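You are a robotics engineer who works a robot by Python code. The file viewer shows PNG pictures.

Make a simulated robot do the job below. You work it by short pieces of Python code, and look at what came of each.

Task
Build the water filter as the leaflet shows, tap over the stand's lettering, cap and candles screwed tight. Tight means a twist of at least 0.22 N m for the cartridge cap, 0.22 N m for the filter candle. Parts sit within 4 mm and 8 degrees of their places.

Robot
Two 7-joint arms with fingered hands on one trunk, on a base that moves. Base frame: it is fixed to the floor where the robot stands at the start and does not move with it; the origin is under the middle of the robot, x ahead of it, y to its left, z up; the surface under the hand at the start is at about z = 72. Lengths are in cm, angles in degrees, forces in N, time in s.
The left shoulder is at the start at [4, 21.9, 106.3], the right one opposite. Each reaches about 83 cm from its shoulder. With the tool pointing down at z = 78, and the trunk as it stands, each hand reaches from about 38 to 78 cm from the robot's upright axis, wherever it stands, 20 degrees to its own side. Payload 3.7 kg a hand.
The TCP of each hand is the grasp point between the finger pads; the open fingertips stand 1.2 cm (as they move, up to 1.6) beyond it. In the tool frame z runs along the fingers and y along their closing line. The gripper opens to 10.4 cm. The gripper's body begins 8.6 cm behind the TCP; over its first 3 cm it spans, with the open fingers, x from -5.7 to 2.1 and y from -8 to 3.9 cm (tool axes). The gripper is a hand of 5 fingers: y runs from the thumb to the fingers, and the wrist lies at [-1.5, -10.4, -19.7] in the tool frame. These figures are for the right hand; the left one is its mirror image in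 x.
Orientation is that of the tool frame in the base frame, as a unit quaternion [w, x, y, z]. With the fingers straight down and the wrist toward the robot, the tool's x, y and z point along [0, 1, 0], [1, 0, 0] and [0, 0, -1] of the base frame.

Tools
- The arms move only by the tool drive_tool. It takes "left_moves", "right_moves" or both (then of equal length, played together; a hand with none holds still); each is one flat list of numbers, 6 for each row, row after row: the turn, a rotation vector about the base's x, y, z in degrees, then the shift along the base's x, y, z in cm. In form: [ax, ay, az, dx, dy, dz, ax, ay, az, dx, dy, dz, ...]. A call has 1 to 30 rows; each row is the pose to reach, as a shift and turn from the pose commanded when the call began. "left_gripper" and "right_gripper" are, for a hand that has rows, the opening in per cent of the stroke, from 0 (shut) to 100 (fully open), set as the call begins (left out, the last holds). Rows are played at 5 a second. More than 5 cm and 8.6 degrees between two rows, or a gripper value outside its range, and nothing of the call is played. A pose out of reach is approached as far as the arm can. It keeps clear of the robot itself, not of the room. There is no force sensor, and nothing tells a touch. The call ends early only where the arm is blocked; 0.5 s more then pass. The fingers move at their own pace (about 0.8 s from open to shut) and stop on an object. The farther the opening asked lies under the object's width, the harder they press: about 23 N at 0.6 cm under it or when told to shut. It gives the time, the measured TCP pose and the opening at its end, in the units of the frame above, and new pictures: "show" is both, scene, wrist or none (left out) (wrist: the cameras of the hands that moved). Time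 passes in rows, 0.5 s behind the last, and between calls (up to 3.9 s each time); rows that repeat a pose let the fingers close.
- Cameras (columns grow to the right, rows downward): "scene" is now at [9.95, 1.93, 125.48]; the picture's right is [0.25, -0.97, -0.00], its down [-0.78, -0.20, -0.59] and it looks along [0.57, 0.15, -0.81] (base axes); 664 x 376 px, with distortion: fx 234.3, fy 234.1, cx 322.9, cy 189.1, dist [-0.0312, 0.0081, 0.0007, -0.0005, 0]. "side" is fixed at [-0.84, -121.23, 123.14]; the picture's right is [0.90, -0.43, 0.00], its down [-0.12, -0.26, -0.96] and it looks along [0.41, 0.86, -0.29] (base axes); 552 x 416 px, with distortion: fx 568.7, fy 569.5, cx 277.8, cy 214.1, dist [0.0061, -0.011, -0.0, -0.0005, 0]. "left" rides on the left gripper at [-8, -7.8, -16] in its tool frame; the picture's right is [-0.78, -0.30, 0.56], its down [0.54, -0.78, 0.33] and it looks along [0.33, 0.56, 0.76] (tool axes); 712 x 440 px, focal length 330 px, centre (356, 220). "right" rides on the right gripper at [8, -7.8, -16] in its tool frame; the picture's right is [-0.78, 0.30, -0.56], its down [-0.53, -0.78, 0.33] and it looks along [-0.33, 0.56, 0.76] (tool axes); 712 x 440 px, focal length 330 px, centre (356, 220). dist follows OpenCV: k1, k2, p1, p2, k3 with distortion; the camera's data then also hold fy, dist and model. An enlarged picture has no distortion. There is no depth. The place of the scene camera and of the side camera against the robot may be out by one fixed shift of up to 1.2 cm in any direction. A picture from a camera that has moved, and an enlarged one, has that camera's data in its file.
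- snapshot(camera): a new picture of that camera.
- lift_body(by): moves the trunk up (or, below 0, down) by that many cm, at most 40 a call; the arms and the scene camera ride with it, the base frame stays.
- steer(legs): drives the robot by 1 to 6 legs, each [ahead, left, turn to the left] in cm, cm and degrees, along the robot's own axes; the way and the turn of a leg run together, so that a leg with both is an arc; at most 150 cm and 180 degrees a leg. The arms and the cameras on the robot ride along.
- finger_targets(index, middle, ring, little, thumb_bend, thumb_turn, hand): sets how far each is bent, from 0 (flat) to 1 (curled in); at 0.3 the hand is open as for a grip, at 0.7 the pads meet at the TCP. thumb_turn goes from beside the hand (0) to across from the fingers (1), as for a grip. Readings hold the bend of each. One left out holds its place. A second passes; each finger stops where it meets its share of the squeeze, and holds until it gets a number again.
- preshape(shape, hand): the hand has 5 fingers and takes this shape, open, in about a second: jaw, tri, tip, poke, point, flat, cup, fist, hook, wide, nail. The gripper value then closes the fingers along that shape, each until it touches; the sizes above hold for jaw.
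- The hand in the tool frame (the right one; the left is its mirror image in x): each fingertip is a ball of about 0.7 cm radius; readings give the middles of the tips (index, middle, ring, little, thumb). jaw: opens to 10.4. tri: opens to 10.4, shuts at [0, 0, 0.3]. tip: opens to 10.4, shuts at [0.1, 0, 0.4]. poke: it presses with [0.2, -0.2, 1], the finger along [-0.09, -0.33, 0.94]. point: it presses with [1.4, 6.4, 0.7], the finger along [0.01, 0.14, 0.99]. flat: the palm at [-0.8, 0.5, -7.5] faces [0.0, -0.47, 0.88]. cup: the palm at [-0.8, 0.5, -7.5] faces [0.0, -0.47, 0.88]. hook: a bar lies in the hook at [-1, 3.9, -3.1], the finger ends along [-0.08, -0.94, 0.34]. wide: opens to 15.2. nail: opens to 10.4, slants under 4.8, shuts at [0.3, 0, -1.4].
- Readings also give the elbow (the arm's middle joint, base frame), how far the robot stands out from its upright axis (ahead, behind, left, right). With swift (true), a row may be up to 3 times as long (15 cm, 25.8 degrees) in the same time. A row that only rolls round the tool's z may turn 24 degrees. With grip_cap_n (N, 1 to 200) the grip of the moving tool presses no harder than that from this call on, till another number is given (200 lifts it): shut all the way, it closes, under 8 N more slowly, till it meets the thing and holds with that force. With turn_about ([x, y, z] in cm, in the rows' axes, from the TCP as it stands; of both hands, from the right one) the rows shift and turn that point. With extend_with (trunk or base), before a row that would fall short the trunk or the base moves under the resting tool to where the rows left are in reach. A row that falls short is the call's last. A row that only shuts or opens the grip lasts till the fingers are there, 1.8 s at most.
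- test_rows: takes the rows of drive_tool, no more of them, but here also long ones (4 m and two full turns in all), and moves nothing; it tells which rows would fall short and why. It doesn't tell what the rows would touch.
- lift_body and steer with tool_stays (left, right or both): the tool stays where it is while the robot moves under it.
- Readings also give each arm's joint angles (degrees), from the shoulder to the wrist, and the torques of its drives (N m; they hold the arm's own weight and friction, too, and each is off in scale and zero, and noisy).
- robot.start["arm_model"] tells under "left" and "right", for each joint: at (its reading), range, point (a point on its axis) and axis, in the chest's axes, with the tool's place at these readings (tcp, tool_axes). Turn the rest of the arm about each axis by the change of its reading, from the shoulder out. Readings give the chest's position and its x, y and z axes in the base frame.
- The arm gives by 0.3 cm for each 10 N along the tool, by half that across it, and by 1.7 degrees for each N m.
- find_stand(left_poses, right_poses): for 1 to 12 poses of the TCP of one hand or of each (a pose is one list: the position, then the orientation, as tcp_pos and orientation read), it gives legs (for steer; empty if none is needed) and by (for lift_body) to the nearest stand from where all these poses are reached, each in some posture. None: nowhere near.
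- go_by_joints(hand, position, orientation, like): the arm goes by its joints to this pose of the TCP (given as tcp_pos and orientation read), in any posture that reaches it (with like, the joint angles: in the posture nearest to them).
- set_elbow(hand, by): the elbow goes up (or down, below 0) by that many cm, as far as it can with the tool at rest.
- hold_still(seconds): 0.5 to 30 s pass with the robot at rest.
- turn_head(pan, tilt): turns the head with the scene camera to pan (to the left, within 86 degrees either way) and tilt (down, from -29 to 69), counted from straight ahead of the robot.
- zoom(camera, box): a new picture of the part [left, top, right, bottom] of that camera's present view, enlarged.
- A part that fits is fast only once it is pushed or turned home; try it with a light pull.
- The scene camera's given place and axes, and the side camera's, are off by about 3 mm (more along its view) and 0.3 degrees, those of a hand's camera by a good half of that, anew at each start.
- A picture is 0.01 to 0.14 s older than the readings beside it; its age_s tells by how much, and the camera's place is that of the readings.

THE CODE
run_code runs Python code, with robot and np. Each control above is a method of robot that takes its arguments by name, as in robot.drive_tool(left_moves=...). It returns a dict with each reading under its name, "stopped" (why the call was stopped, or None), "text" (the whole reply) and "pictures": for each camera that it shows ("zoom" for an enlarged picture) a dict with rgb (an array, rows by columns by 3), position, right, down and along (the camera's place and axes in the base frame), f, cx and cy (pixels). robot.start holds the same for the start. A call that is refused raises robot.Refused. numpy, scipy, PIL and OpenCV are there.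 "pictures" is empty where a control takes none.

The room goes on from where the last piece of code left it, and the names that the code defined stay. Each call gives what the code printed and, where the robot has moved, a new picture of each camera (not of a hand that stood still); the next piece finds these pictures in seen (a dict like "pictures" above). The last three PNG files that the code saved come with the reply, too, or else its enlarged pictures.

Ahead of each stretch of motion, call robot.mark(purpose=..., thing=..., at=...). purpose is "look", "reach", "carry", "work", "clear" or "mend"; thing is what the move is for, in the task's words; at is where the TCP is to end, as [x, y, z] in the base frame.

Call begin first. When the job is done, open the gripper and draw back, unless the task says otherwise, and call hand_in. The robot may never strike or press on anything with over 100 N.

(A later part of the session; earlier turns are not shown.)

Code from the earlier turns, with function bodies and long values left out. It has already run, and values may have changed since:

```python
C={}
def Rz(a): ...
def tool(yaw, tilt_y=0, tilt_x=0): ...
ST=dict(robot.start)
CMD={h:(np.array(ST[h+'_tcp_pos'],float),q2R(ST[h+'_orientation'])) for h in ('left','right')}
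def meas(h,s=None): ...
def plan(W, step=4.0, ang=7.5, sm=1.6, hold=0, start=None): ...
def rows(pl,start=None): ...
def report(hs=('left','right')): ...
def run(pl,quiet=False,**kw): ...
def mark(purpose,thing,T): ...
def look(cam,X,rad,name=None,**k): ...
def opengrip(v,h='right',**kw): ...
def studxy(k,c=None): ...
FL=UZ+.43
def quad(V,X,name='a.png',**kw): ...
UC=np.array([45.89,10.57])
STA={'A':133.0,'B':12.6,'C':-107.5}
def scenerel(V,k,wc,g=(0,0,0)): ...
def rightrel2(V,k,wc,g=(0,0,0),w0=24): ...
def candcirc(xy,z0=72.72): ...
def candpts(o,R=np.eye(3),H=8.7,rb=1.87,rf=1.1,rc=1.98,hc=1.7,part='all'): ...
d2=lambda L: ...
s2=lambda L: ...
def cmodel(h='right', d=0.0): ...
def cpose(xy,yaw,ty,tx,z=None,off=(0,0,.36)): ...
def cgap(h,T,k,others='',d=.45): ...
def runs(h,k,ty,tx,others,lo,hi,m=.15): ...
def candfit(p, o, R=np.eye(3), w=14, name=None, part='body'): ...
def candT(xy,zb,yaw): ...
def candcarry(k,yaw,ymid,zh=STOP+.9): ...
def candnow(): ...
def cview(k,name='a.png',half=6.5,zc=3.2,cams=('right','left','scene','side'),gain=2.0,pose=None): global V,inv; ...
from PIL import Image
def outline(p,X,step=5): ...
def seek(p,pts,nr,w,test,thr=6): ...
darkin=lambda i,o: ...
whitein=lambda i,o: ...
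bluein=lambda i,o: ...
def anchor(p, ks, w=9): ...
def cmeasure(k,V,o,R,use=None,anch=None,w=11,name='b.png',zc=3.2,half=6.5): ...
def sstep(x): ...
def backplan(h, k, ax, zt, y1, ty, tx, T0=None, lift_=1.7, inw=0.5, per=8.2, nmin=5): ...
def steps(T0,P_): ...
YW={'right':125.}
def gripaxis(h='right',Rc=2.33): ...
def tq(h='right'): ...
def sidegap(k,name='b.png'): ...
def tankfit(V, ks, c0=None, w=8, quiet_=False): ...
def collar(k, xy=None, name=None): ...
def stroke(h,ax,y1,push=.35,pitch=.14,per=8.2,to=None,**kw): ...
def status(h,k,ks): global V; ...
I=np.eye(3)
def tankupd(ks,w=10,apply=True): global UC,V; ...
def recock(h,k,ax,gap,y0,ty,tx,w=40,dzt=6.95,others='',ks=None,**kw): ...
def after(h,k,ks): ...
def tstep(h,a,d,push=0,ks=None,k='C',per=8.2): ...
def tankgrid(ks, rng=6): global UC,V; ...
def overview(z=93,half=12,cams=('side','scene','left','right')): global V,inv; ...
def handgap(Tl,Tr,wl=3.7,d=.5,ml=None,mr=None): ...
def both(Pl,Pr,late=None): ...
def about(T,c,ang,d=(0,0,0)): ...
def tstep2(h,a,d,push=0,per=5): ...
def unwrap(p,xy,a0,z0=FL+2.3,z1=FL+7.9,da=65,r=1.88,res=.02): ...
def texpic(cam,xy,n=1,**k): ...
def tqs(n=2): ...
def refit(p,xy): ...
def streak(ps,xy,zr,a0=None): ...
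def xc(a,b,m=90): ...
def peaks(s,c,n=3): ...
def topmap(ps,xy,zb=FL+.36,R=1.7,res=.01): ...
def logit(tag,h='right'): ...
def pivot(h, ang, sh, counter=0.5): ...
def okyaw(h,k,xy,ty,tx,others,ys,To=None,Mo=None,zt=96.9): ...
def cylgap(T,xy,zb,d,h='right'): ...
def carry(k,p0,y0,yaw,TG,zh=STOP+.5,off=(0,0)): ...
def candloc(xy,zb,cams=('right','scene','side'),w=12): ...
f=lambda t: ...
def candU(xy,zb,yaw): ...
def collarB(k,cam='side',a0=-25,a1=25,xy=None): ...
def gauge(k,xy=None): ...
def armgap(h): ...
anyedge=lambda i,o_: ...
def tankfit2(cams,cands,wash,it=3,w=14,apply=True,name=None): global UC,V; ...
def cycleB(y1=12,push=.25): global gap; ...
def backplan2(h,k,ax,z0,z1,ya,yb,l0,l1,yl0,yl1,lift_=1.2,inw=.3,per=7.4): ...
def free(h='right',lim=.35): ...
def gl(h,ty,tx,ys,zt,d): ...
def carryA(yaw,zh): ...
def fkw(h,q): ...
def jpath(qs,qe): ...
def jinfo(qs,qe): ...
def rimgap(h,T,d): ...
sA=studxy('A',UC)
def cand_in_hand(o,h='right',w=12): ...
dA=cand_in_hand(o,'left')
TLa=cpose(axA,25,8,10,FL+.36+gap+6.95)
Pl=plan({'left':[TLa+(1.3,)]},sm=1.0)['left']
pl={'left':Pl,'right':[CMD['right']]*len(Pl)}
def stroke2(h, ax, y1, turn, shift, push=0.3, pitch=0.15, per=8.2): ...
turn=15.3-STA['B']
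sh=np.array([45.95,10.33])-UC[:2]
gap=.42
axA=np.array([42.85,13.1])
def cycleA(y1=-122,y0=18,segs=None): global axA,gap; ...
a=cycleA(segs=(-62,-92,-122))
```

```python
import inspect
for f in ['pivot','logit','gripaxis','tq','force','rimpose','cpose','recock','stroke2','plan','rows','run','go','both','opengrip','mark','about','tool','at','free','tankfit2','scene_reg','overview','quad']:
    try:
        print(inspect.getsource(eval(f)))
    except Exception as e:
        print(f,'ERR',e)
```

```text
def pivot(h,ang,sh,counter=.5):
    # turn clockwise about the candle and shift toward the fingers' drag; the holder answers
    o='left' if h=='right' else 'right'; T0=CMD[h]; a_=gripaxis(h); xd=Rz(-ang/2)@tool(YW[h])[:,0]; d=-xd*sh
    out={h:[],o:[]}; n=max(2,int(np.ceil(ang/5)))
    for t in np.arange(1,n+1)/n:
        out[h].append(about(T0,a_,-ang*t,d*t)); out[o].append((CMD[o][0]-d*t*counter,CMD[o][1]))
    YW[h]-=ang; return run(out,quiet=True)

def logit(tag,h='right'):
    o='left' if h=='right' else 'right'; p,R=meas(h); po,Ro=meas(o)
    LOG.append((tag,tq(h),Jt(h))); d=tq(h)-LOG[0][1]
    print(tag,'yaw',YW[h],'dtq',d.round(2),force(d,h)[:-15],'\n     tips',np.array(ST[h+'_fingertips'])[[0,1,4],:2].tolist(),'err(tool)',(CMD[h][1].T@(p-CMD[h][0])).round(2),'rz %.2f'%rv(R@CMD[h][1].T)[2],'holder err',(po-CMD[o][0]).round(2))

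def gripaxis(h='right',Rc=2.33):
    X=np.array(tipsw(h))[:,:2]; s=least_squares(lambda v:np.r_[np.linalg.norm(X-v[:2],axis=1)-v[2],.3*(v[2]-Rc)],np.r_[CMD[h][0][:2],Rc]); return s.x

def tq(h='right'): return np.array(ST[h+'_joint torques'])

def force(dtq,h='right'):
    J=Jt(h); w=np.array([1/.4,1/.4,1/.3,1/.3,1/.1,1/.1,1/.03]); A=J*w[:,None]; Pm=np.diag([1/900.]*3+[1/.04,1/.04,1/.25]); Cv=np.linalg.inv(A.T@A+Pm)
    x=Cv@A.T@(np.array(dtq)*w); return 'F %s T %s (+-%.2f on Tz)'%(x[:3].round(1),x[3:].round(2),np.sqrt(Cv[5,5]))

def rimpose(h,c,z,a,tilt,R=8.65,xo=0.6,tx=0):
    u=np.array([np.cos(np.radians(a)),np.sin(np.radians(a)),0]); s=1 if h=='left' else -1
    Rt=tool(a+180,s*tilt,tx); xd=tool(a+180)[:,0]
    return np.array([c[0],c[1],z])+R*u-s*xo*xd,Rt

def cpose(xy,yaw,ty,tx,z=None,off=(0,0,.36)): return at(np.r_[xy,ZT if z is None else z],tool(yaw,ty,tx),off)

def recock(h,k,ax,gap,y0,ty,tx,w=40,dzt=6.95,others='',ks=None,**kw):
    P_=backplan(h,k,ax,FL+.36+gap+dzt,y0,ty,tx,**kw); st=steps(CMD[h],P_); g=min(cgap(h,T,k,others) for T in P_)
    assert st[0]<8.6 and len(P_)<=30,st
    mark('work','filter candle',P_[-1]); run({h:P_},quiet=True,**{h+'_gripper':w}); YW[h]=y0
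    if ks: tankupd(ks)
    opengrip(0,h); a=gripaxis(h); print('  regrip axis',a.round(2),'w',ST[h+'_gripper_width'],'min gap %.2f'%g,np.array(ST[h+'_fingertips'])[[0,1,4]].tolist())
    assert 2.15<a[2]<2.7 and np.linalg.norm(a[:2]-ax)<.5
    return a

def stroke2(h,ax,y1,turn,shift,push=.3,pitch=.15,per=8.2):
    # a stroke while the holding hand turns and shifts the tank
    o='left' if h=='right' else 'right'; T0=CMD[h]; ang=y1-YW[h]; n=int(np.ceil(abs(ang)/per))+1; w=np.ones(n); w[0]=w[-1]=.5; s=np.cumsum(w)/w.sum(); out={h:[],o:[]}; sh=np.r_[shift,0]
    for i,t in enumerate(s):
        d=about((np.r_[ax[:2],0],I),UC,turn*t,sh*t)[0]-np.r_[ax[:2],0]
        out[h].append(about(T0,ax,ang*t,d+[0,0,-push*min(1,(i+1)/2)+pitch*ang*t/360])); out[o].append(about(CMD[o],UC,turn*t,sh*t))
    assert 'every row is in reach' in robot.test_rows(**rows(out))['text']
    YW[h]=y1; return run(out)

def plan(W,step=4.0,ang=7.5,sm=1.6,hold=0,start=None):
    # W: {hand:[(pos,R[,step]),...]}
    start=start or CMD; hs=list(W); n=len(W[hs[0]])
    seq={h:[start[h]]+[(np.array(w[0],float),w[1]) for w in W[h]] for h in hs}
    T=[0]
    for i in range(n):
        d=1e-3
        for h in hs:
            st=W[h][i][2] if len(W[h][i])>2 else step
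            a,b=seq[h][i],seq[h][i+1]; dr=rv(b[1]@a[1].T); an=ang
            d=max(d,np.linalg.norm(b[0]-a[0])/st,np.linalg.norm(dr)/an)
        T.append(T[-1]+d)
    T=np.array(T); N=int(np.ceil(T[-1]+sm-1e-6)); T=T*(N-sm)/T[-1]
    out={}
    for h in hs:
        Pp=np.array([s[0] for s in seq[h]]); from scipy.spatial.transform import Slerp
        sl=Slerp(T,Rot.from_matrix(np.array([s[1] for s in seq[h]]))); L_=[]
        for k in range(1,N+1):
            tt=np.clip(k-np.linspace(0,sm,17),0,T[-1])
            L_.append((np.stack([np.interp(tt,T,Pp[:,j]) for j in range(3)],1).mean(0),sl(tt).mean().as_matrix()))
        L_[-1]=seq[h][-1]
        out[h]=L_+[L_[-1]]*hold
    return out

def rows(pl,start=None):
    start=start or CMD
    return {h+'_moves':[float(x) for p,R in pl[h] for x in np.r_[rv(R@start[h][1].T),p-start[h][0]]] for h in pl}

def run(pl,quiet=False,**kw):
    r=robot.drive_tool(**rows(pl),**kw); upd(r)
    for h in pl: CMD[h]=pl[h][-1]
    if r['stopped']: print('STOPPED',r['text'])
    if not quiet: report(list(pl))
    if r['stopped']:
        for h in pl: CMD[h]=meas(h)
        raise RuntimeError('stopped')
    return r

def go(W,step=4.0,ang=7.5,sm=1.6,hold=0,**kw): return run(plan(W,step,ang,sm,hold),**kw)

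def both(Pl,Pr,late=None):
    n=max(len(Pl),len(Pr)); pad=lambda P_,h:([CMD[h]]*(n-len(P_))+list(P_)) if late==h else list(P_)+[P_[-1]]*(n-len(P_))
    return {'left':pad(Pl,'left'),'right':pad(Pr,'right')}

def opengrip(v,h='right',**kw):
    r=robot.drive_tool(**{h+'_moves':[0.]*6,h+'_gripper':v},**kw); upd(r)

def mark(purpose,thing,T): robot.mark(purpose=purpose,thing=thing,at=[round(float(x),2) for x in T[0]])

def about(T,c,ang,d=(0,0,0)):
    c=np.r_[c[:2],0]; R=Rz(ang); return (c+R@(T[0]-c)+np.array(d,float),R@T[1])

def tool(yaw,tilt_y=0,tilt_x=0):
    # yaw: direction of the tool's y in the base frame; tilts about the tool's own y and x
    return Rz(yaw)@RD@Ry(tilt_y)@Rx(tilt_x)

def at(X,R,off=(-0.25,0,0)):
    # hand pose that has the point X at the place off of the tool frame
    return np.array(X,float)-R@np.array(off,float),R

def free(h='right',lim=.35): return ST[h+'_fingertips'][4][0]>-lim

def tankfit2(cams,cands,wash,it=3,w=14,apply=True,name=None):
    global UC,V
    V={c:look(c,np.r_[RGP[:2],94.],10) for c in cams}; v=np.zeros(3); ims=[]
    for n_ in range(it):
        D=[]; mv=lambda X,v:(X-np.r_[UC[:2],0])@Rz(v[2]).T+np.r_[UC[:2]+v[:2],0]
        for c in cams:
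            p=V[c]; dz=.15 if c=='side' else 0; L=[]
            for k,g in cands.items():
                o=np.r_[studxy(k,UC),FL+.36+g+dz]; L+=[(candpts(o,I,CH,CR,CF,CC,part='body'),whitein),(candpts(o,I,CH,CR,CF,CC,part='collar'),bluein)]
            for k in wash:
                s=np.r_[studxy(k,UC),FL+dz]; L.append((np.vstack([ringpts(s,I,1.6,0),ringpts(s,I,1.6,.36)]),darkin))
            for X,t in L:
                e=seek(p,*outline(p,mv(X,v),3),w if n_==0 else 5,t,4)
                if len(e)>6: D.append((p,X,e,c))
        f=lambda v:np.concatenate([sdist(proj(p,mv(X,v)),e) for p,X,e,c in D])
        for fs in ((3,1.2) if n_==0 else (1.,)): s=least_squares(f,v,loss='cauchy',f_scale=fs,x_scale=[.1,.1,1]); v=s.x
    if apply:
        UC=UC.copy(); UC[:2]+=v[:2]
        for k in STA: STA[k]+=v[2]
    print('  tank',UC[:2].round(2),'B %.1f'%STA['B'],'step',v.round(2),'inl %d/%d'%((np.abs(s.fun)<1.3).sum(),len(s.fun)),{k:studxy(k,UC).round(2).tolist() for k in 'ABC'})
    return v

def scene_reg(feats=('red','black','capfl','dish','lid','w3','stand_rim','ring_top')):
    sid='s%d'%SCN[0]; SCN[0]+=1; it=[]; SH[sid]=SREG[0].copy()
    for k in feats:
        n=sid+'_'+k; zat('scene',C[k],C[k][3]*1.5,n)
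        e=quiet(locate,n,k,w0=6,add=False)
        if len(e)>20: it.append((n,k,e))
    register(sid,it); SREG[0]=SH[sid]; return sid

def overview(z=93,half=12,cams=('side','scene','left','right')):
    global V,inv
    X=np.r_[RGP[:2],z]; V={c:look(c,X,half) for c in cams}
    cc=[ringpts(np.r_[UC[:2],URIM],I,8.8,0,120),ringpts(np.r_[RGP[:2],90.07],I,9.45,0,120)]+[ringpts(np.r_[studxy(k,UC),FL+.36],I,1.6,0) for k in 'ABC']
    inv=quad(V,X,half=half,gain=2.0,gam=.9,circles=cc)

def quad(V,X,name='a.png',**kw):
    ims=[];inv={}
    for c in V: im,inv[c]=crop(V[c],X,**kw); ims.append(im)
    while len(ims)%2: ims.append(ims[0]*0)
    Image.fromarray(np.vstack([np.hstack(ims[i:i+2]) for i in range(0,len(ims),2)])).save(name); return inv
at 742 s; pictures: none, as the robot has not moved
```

```python
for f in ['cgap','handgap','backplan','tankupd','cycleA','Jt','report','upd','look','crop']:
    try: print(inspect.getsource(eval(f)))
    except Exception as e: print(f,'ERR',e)
print(YW,UC,STA)
print(ST['left_fingertips'],ST['right_fingertips'])
print(gripaxis('left'), studxy('A',UC))
overview(96,12)
```

```text
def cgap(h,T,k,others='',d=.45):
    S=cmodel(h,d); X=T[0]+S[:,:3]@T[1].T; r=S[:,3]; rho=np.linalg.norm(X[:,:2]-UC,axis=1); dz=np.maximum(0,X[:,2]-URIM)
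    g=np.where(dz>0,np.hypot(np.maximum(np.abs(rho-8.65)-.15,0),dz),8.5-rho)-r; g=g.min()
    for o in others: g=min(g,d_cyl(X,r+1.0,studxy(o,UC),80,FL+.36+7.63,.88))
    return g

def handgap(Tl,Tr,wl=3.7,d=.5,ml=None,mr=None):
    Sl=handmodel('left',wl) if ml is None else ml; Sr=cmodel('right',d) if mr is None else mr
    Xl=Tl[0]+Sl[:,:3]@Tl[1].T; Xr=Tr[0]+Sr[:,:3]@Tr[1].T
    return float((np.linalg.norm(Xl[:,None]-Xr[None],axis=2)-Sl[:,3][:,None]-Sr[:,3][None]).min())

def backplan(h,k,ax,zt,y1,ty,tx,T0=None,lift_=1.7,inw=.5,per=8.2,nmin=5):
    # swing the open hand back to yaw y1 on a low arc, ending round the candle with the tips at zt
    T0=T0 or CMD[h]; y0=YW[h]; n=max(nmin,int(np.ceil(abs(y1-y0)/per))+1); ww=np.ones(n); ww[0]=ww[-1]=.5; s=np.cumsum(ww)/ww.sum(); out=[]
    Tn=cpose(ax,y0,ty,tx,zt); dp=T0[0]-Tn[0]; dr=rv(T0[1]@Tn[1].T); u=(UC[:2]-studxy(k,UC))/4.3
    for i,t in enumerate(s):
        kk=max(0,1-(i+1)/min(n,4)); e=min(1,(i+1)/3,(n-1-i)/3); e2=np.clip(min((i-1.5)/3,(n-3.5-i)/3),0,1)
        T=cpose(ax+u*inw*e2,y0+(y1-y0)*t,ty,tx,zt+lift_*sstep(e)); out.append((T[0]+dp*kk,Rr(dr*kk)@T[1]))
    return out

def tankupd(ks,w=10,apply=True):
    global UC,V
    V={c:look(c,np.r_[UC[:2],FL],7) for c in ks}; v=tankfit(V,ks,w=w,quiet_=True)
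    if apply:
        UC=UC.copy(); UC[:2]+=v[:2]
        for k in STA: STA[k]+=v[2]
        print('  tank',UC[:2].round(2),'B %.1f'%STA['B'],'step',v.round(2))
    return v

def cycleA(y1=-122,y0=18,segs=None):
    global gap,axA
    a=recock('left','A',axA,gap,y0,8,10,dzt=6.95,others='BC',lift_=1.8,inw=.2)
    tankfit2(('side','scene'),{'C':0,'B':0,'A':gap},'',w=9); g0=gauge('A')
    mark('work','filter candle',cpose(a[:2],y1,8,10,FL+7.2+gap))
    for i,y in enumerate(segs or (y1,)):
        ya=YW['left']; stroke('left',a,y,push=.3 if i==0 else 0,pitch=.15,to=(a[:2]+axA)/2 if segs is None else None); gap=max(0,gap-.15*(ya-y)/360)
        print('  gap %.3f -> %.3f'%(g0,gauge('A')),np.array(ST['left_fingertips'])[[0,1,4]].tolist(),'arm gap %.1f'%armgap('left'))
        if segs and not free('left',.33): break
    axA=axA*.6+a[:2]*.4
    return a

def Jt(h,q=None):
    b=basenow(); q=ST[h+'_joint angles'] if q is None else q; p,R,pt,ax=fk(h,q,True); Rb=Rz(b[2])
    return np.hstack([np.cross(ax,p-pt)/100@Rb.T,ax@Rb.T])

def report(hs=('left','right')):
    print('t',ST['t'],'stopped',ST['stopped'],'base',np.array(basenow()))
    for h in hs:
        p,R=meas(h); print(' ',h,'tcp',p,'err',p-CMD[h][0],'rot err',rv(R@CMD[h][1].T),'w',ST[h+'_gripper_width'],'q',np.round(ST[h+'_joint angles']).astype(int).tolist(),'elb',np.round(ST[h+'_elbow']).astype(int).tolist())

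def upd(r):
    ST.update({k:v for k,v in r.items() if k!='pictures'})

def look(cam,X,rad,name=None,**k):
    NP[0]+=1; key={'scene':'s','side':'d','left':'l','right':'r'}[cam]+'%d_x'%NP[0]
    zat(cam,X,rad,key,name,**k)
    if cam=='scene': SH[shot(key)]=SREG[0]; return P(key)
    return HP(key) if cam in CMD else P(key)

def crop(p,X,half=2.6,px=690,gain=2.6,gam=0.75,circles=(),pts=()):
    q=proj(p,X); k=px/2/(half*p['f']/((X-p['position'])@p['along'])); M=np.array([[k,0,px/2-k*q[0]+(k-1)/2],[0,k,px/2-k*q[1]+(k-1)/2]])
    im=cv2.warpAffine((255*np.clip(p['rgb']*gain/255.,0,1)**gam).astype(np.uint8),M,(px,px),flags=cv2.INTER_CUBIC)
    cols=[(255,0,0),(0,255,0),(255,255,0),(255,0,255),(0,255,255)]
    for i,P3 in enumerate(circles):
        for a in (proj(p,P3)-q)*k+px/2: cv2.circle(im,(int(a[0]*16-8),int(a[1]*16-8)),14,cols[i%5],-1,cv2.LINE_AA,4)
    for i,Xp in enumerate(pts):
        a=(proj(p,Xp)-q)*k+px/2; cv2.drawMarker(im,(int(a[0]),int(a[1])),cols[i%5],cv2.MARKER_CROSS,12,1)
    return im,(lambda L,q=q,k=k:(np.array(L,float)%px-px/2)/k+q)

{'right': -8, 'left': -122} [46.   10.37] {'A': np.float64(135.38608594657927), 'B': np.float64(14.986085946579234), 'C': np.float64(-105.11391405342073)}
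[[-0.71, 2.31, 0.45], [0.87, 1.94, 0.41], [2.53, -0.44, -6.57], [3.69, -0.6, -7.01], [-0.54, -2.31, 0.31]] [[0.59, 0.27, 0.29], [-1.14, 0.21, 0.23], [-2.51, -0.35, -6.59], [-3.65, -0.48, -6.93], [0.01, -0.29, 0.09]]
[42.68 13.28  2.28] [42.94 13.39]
at 742 s; pictures: a.png
```

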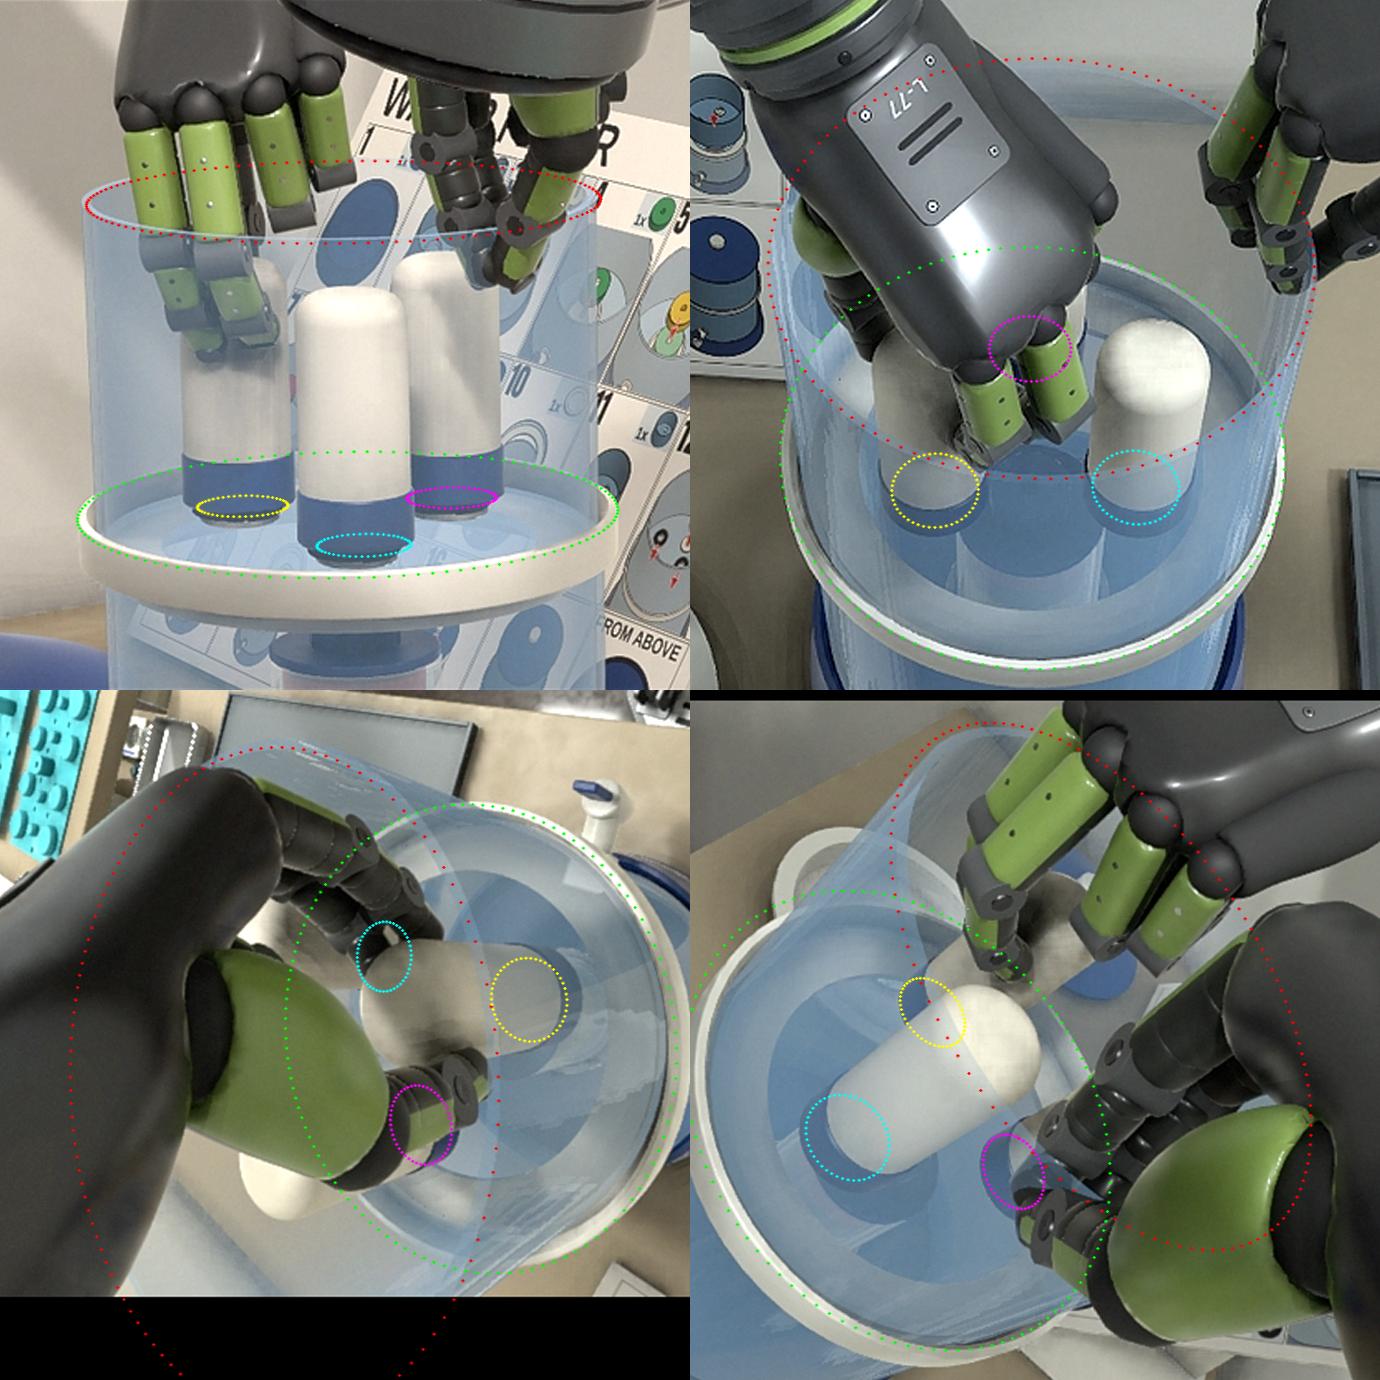

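```python
h='left'; T0=CMD[h]; a_=gripaxis(h)
print('now',cgap(h,meas(h),'A','BC'))
for ang,sh in ((6,.45),(6,.3),(5,.4)):
    xd=Rz(-ang/2)@tool(YW[h])[:,0]; d=-xd*sh
    T=about(T0,a_,-ang,d)
    print(ang,sh,d.round(2),'gap cmd',round(cgap(h,T,'A','BC'),2),'gap rot only',round(cgap(h,about(meas(h),a_,-ang),'A','BC'),2), robot.test_rows(**rows({h:[T]}))['text'][:200])
print(armgap('left'))
Image.fromarray(np.zeros((8,8,3),np.uint8)).save('a.png')
```

```text
now 1.0171827375424445
6 0.45 [-0.37  0.26 -0.  ] gap cmd 0.12 gap rot only 0.72 every row is in reach
left fingertips at the last pose, as now bent (base frame): [[40.7, 12.2, 96.0], [42.2, 11.4, 96.3], [43.3, 12.0, 103.8], [44.3, 11.4, 104.4], [43.6, 15.7, 96.9]]
6 0.3 [-0.25  0.17 -0.  ] gap cmd 0.25 gap rot only 0.72 every row is in reach
left fingertips at the last pose, as now bent (base frame): [[40.8, 12.1, 96.0], [42.3, 11.3, 96.3], [43.4, 11.9, 103.8], [44.4, 11.3, 104.4], [43.7, 15.6, 96.9]]
5 0.4 [-0.33  0.23 -0.  ] gap cmd 0.21 gap rot only 0.77 every row is in reach
left fingertips at the last pose, as now bent (base frame): [[40.7, 12.2, 96.0], [42.3, 11.4, 96.3], [43.4, 12.0, 103.8], [44.3, 11.4, 104.4], [43.6, 15.7, 96.9]]
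12.941651669456737
at 742 s; pictures: scene, side, a.png
```

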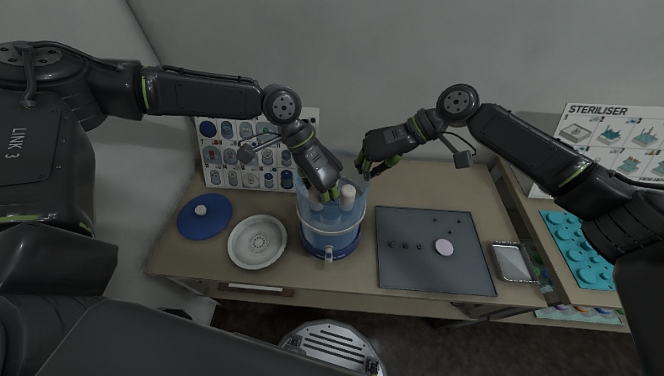

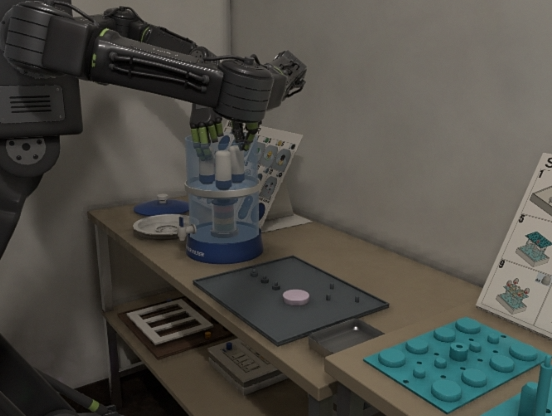

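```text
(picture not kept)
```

```python
LOG=[]; logit('before','left')
mark('work','filter candle',about(CMD['left'],gripaxis('left'),-6))
r=pivot('left',6,.45,counter=.6)
logit('pivot','left')
report()
print(ST['left_fingertips'])
```

```text
before yaw -122 dtq [0. 0. 0. 0. 0. 0. 0.] F [0. 0. 0.] T [0. 0. 0.] 
     tips [[-0.71, 2.31], [0.87, 1.94], [-0.54, -2.31]] err(tool) [ 0.13 -0.28 -0.21] rz 1.20 holder err [-0.29 -0.09  0.06]
pivot yaw -128 dtq [ 0.62  0.84 -0.94  0.36  0.22 -0.55  0.06] F [-2.   2.7  1.4] T [-0.14 -0.   -0.02] 
     tips [[-0.79, 2.22], [0.87, 1.94], [-0.24, -2.41]] err(tool) [ 0.34 -0.2  -0.25] rz 1.22 holder err [-0.26  0.15 -0.04]
t 743.0 stopped None base [  1.91   1.    -0.29 123.48]
  left tcp [42.84 13.25 97.23] err [ 0.34 -0.06  0.33] rot err [-0.71 -0.44  1.22] w 2.73 q [99, 44, -112, 106, 118, -57, -80] elb [29, 43, 127]
  right tcp [ 48.9    2.22 100.03] err [-0.26  0.15 -0.04] rot err [0.19 0.22 0.01] w 0.02 q [74, 25, -75, 80, 114, -67, -67] elb [34, -33, 116]
[[-0.79, 2.22, 0.45], [0.87, 1.94, 0.41], [2.53, -0.44, -6.57], [3.69, -0.6, -7.01], [-0.24, -2.41, 0.3]]
at 743 s; pictures: scene, left, side
```

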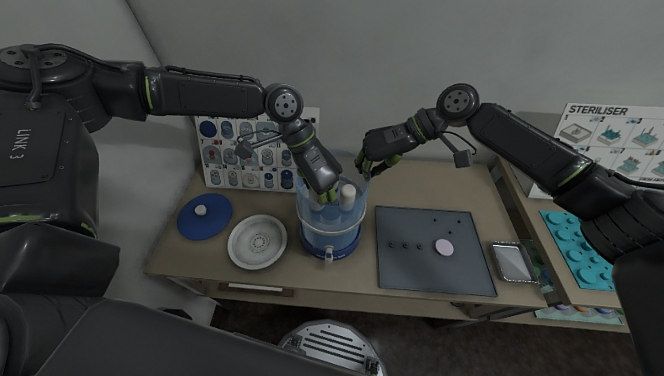

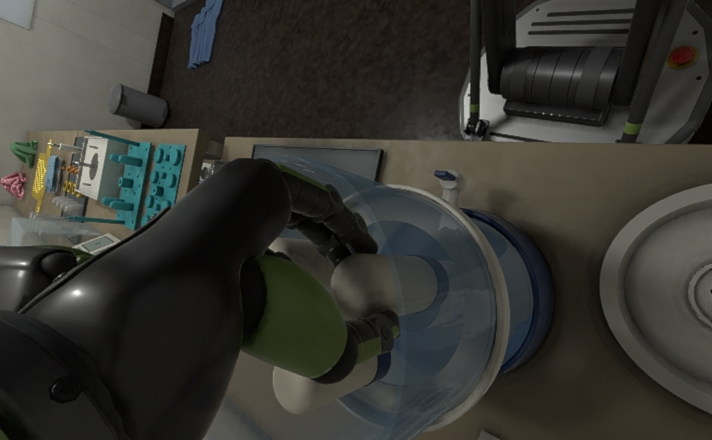

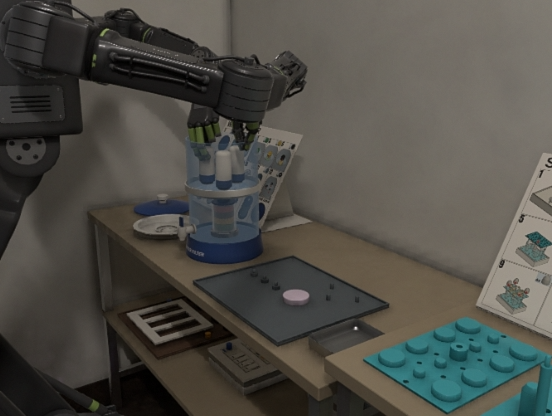

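```python
tankfit2(('side','scene'),{'A':0,'B':0,'C':0},'',w=9)
print([ (k,round(gauge(k),3)) for k in 'ABC'])
print(tq('left'), gripaxis('left'))
overview(94,12)
```

```text
tank [45.9  10.35] B 13.9 step [-0.11 -0.02 -1.1 ] inl 431/667 {'A': [42.9, 13.43], 'B': [50.07, 11.38], 'C': [44.7, 6.22]}
[('A', np.float64(0.011)), ('B', np.float64(0.019)), ('C', np.float64(0.01))]
[ 9.81 -1.45  3.94  2.36  0.82 -1.17 -0.21] [42.43 13.54  2.29]
at 743 s; pictures: b.png, a.png
```

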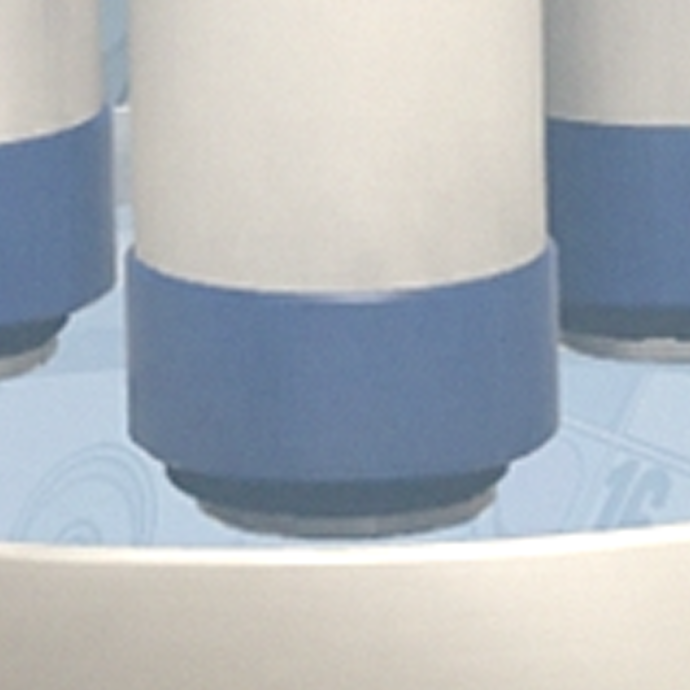

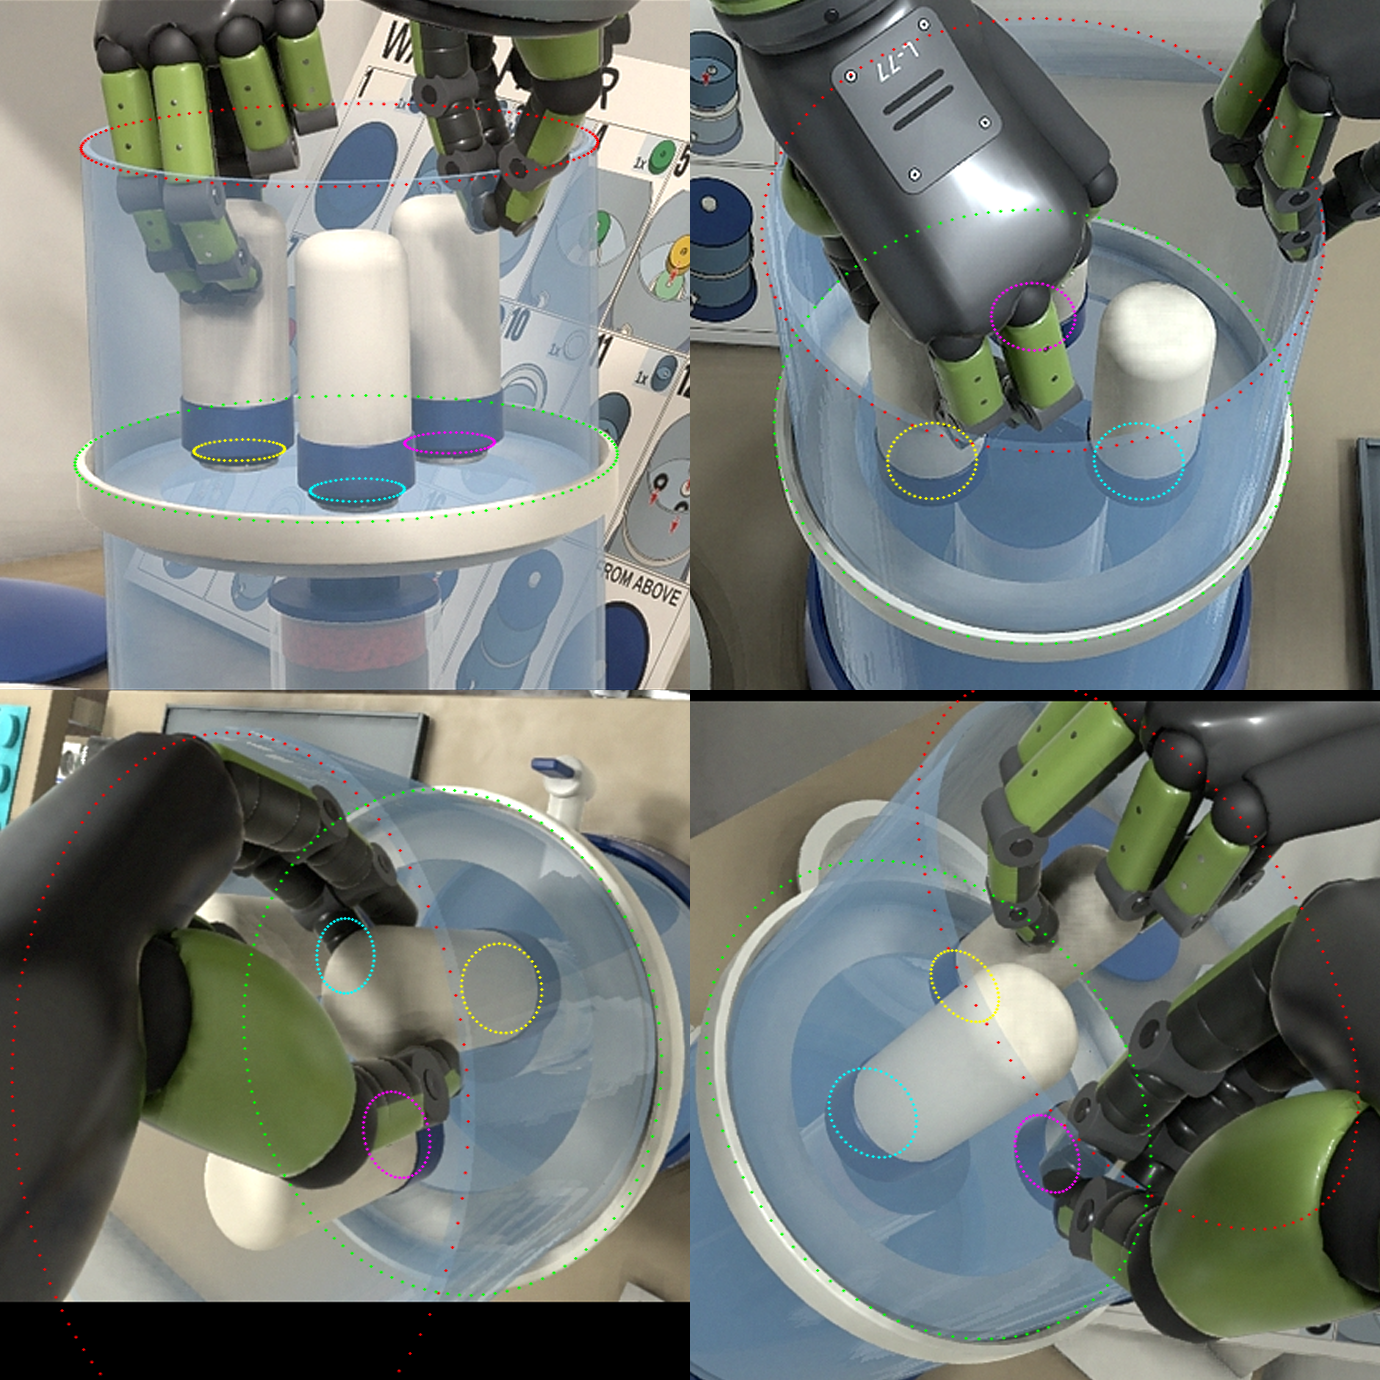

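```python
print(axA)
gap=0
a=recock('left','A',axA,0,-104,8,10,dzt=6.95,others='BC',lift_=0.3,inw=0.)
LOG=[]; logit('gripped','left'); print(tq('left'))
mark('work','filter candle',about(CMD['left'],a,-12))
stroke('left',a,-116,push=.15,pitch=0,per=6,quiet=True)
logit('12deg','left'); print(tq('left')); report()
Image.fromarray(np.zeros((8,8,3),np.uint8)).save('a.png')
```

```text
[42.84 13.18]
  regrip axis [43.02 13.    2.3 ] w 3.18 min gap 0.43 [[-0.94, 2.21, 0.44], [0.9, 2.34, 0.28], [-0.01, -2.19, 0.25]]
gripped yaw -104 dtq [0. 0. 0. 0. 0. 0. 0.] F [0. 0. 0.] T [0. 0. 0.] 
     tips [[-0.94, 2.21], [0.9, 2.34], [-0.01, -2.19]] err(tool) [-0.05 -0.16 -0.11] rz -0.02 holder err [-0.03  0.04 -0.17]
[12.03 -0.92  6.93 -0.32  0.33  0.52 -0.06]
12deg yaw -116 dtq [-1.62  0.04 -2.99  1.05 -0.15 -0.91 -0.12] F [-2.7  2.1 -4.8] T [-0.  -0.1 -0.2] 
     tips [[-0.94, 2.21], [0.85, 2.18], [-0.56, -2.18]] err(tool) [ 0.22 -0.15 -0.21] rz 0.48 holder err [-0.05  0.02 -0.17]
[10.41 -0.88  3.94  0.73  0.18 -0.39 -0.18]
t 746.5 stopped None base [  1.92   0.96  -0.3  123.25]
  left tcp [43.03 13.2  97.3 ] err [0.22 0.02 0.26] rot err [-0.58 -0.22  0.48] w 2.91 q [101, 45, -114, 108, 115, -52, -67] elb [29, 44, 127]
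  right tcp [49.11  2.09 99.9 ] err [-0.05  0.02 -0.17] rot err [ 0.17 -0.23 -0.26] w 0.02 q [74, 25, -75, 80, 114, -67, -67] elb [34, -33, 116]
at 746 s; pictures: scene, left, side, a.png
```

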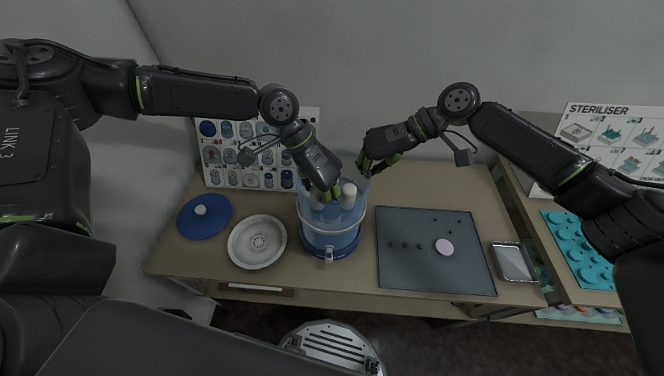

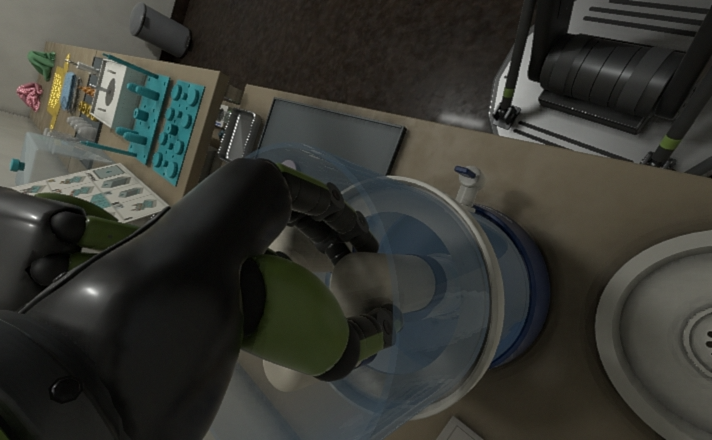

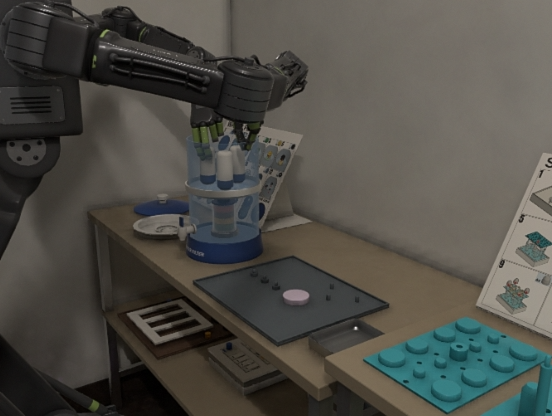

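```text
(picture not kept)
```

```python
r=pivot('left',6,.5,counter=.6)
logit('pivot','left'); print(tq('left')); report()
tankfit2(('side','scene'),{'A':0,'B':0,'C':0},'',w=9)
Image.fromarray(np.zeros((8,8,3),np.uint8)).save('a.png')
```

```text
pivot yaw -122 dtq [-2.98 -0.33 -3.17  2.85  0.67 -2.32 -0.03] F [-8.5  4.3 -2.1] T [ 0.09  0.05 -0.47] 
     tips [[-0.84, 2.0], [1.01, 2.35], [-0.3, -2.2]] err(tool) [ 0.26 -0.08 -0.15] rz 0.99 holder err [-0.18  0.08 -0.1 ]
[ 9.05 -1.25  3.76  2.53  1.   -1.8  -0.09]
t 747.4 stopped None base [  1.95   0.97  -0.3  123.22]
  left tcp [42.6  13.35 97.24] err [ 0.23 -0.08  0.2 ] rot err [-0.57 -0.66  0.99] w 2.81 q [101, 45, -114, 108, 117, -54, -73] elb [29, 44, 127]
  right tcp [49.25  2.01 99.97] err [-0.18  0.08 -0.1 ] rot err [ 0.21  0.12 -0.11] w 0.02 q [74, 25, -75, 80, 114, -68, -68] elb [34, -33, 115]
  tank [46.08 10.21] B 15.4 step [ 0.18 -0.14  1.48] inl 433/667 {'A': [43.0, 13.21], 'B': [50.22, 11.35], 'C': [44.98, 6.05]}
at 747 s; pictures: scene, left, side, a.png
```

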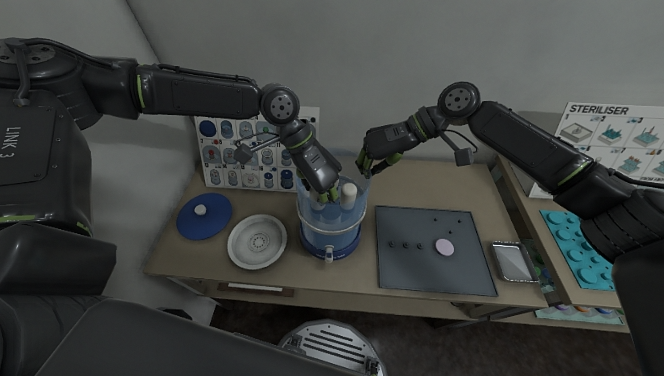

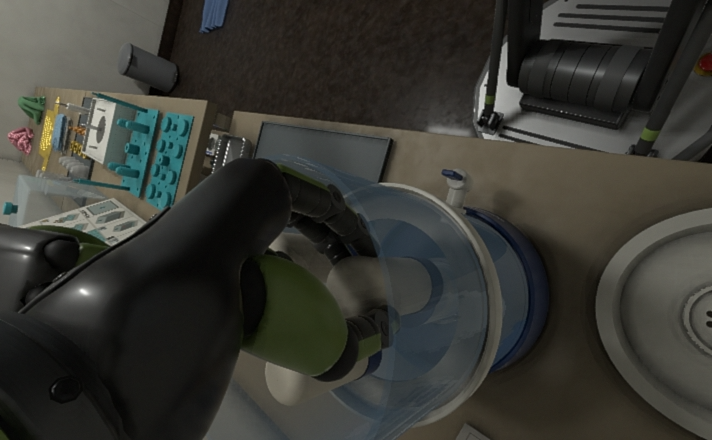

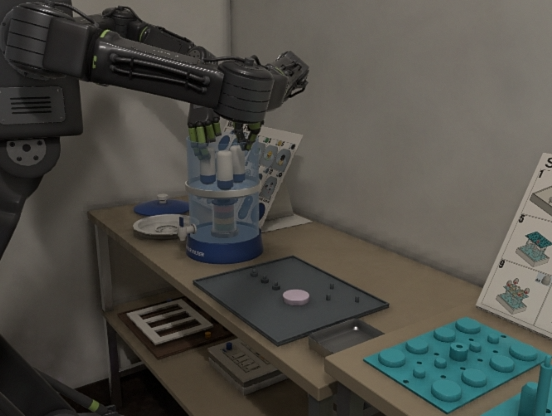

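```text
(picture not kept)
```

```python
print(C['dish'],C['lid'],C['knob'],C['pad'])
V={c:look(c,np.array([36.24,31.38,73.5]),12) for c in ('side','scene','left')}
V['right']=look('right',np.array([36.24,31.38,73.5]),12)
inv=quad(V,np.array([36.24,31.38,73.5]),half=11,gain=1.7,gam=.9)
V2={c:look(c,np.array([40.93,53.77,74.5]),12) for c in ('side','scene')}
inv=quad(V2,np.array([40.93,53.77,74.5]),name='b.png',half=11,gain=2.2,gam=.8)
r=robot.zoom(camera='scene',box=[190,100,310,195]); Image.fromarray((255*np.clip(r['pictures']['zoom']['rgb']*1.8/255.,0,1)**.9).astype(np.uint8)).save('c.png')
```

```text
[36.24 31.38 74.42  9.21] [40.93 53.77 72.75  9.31] [40.56 52.61 77.53  1.75] [ 48.23 -25.27  74.12   2.7 ]
at 747 s; pictures: a.png, b.png, c.png
```

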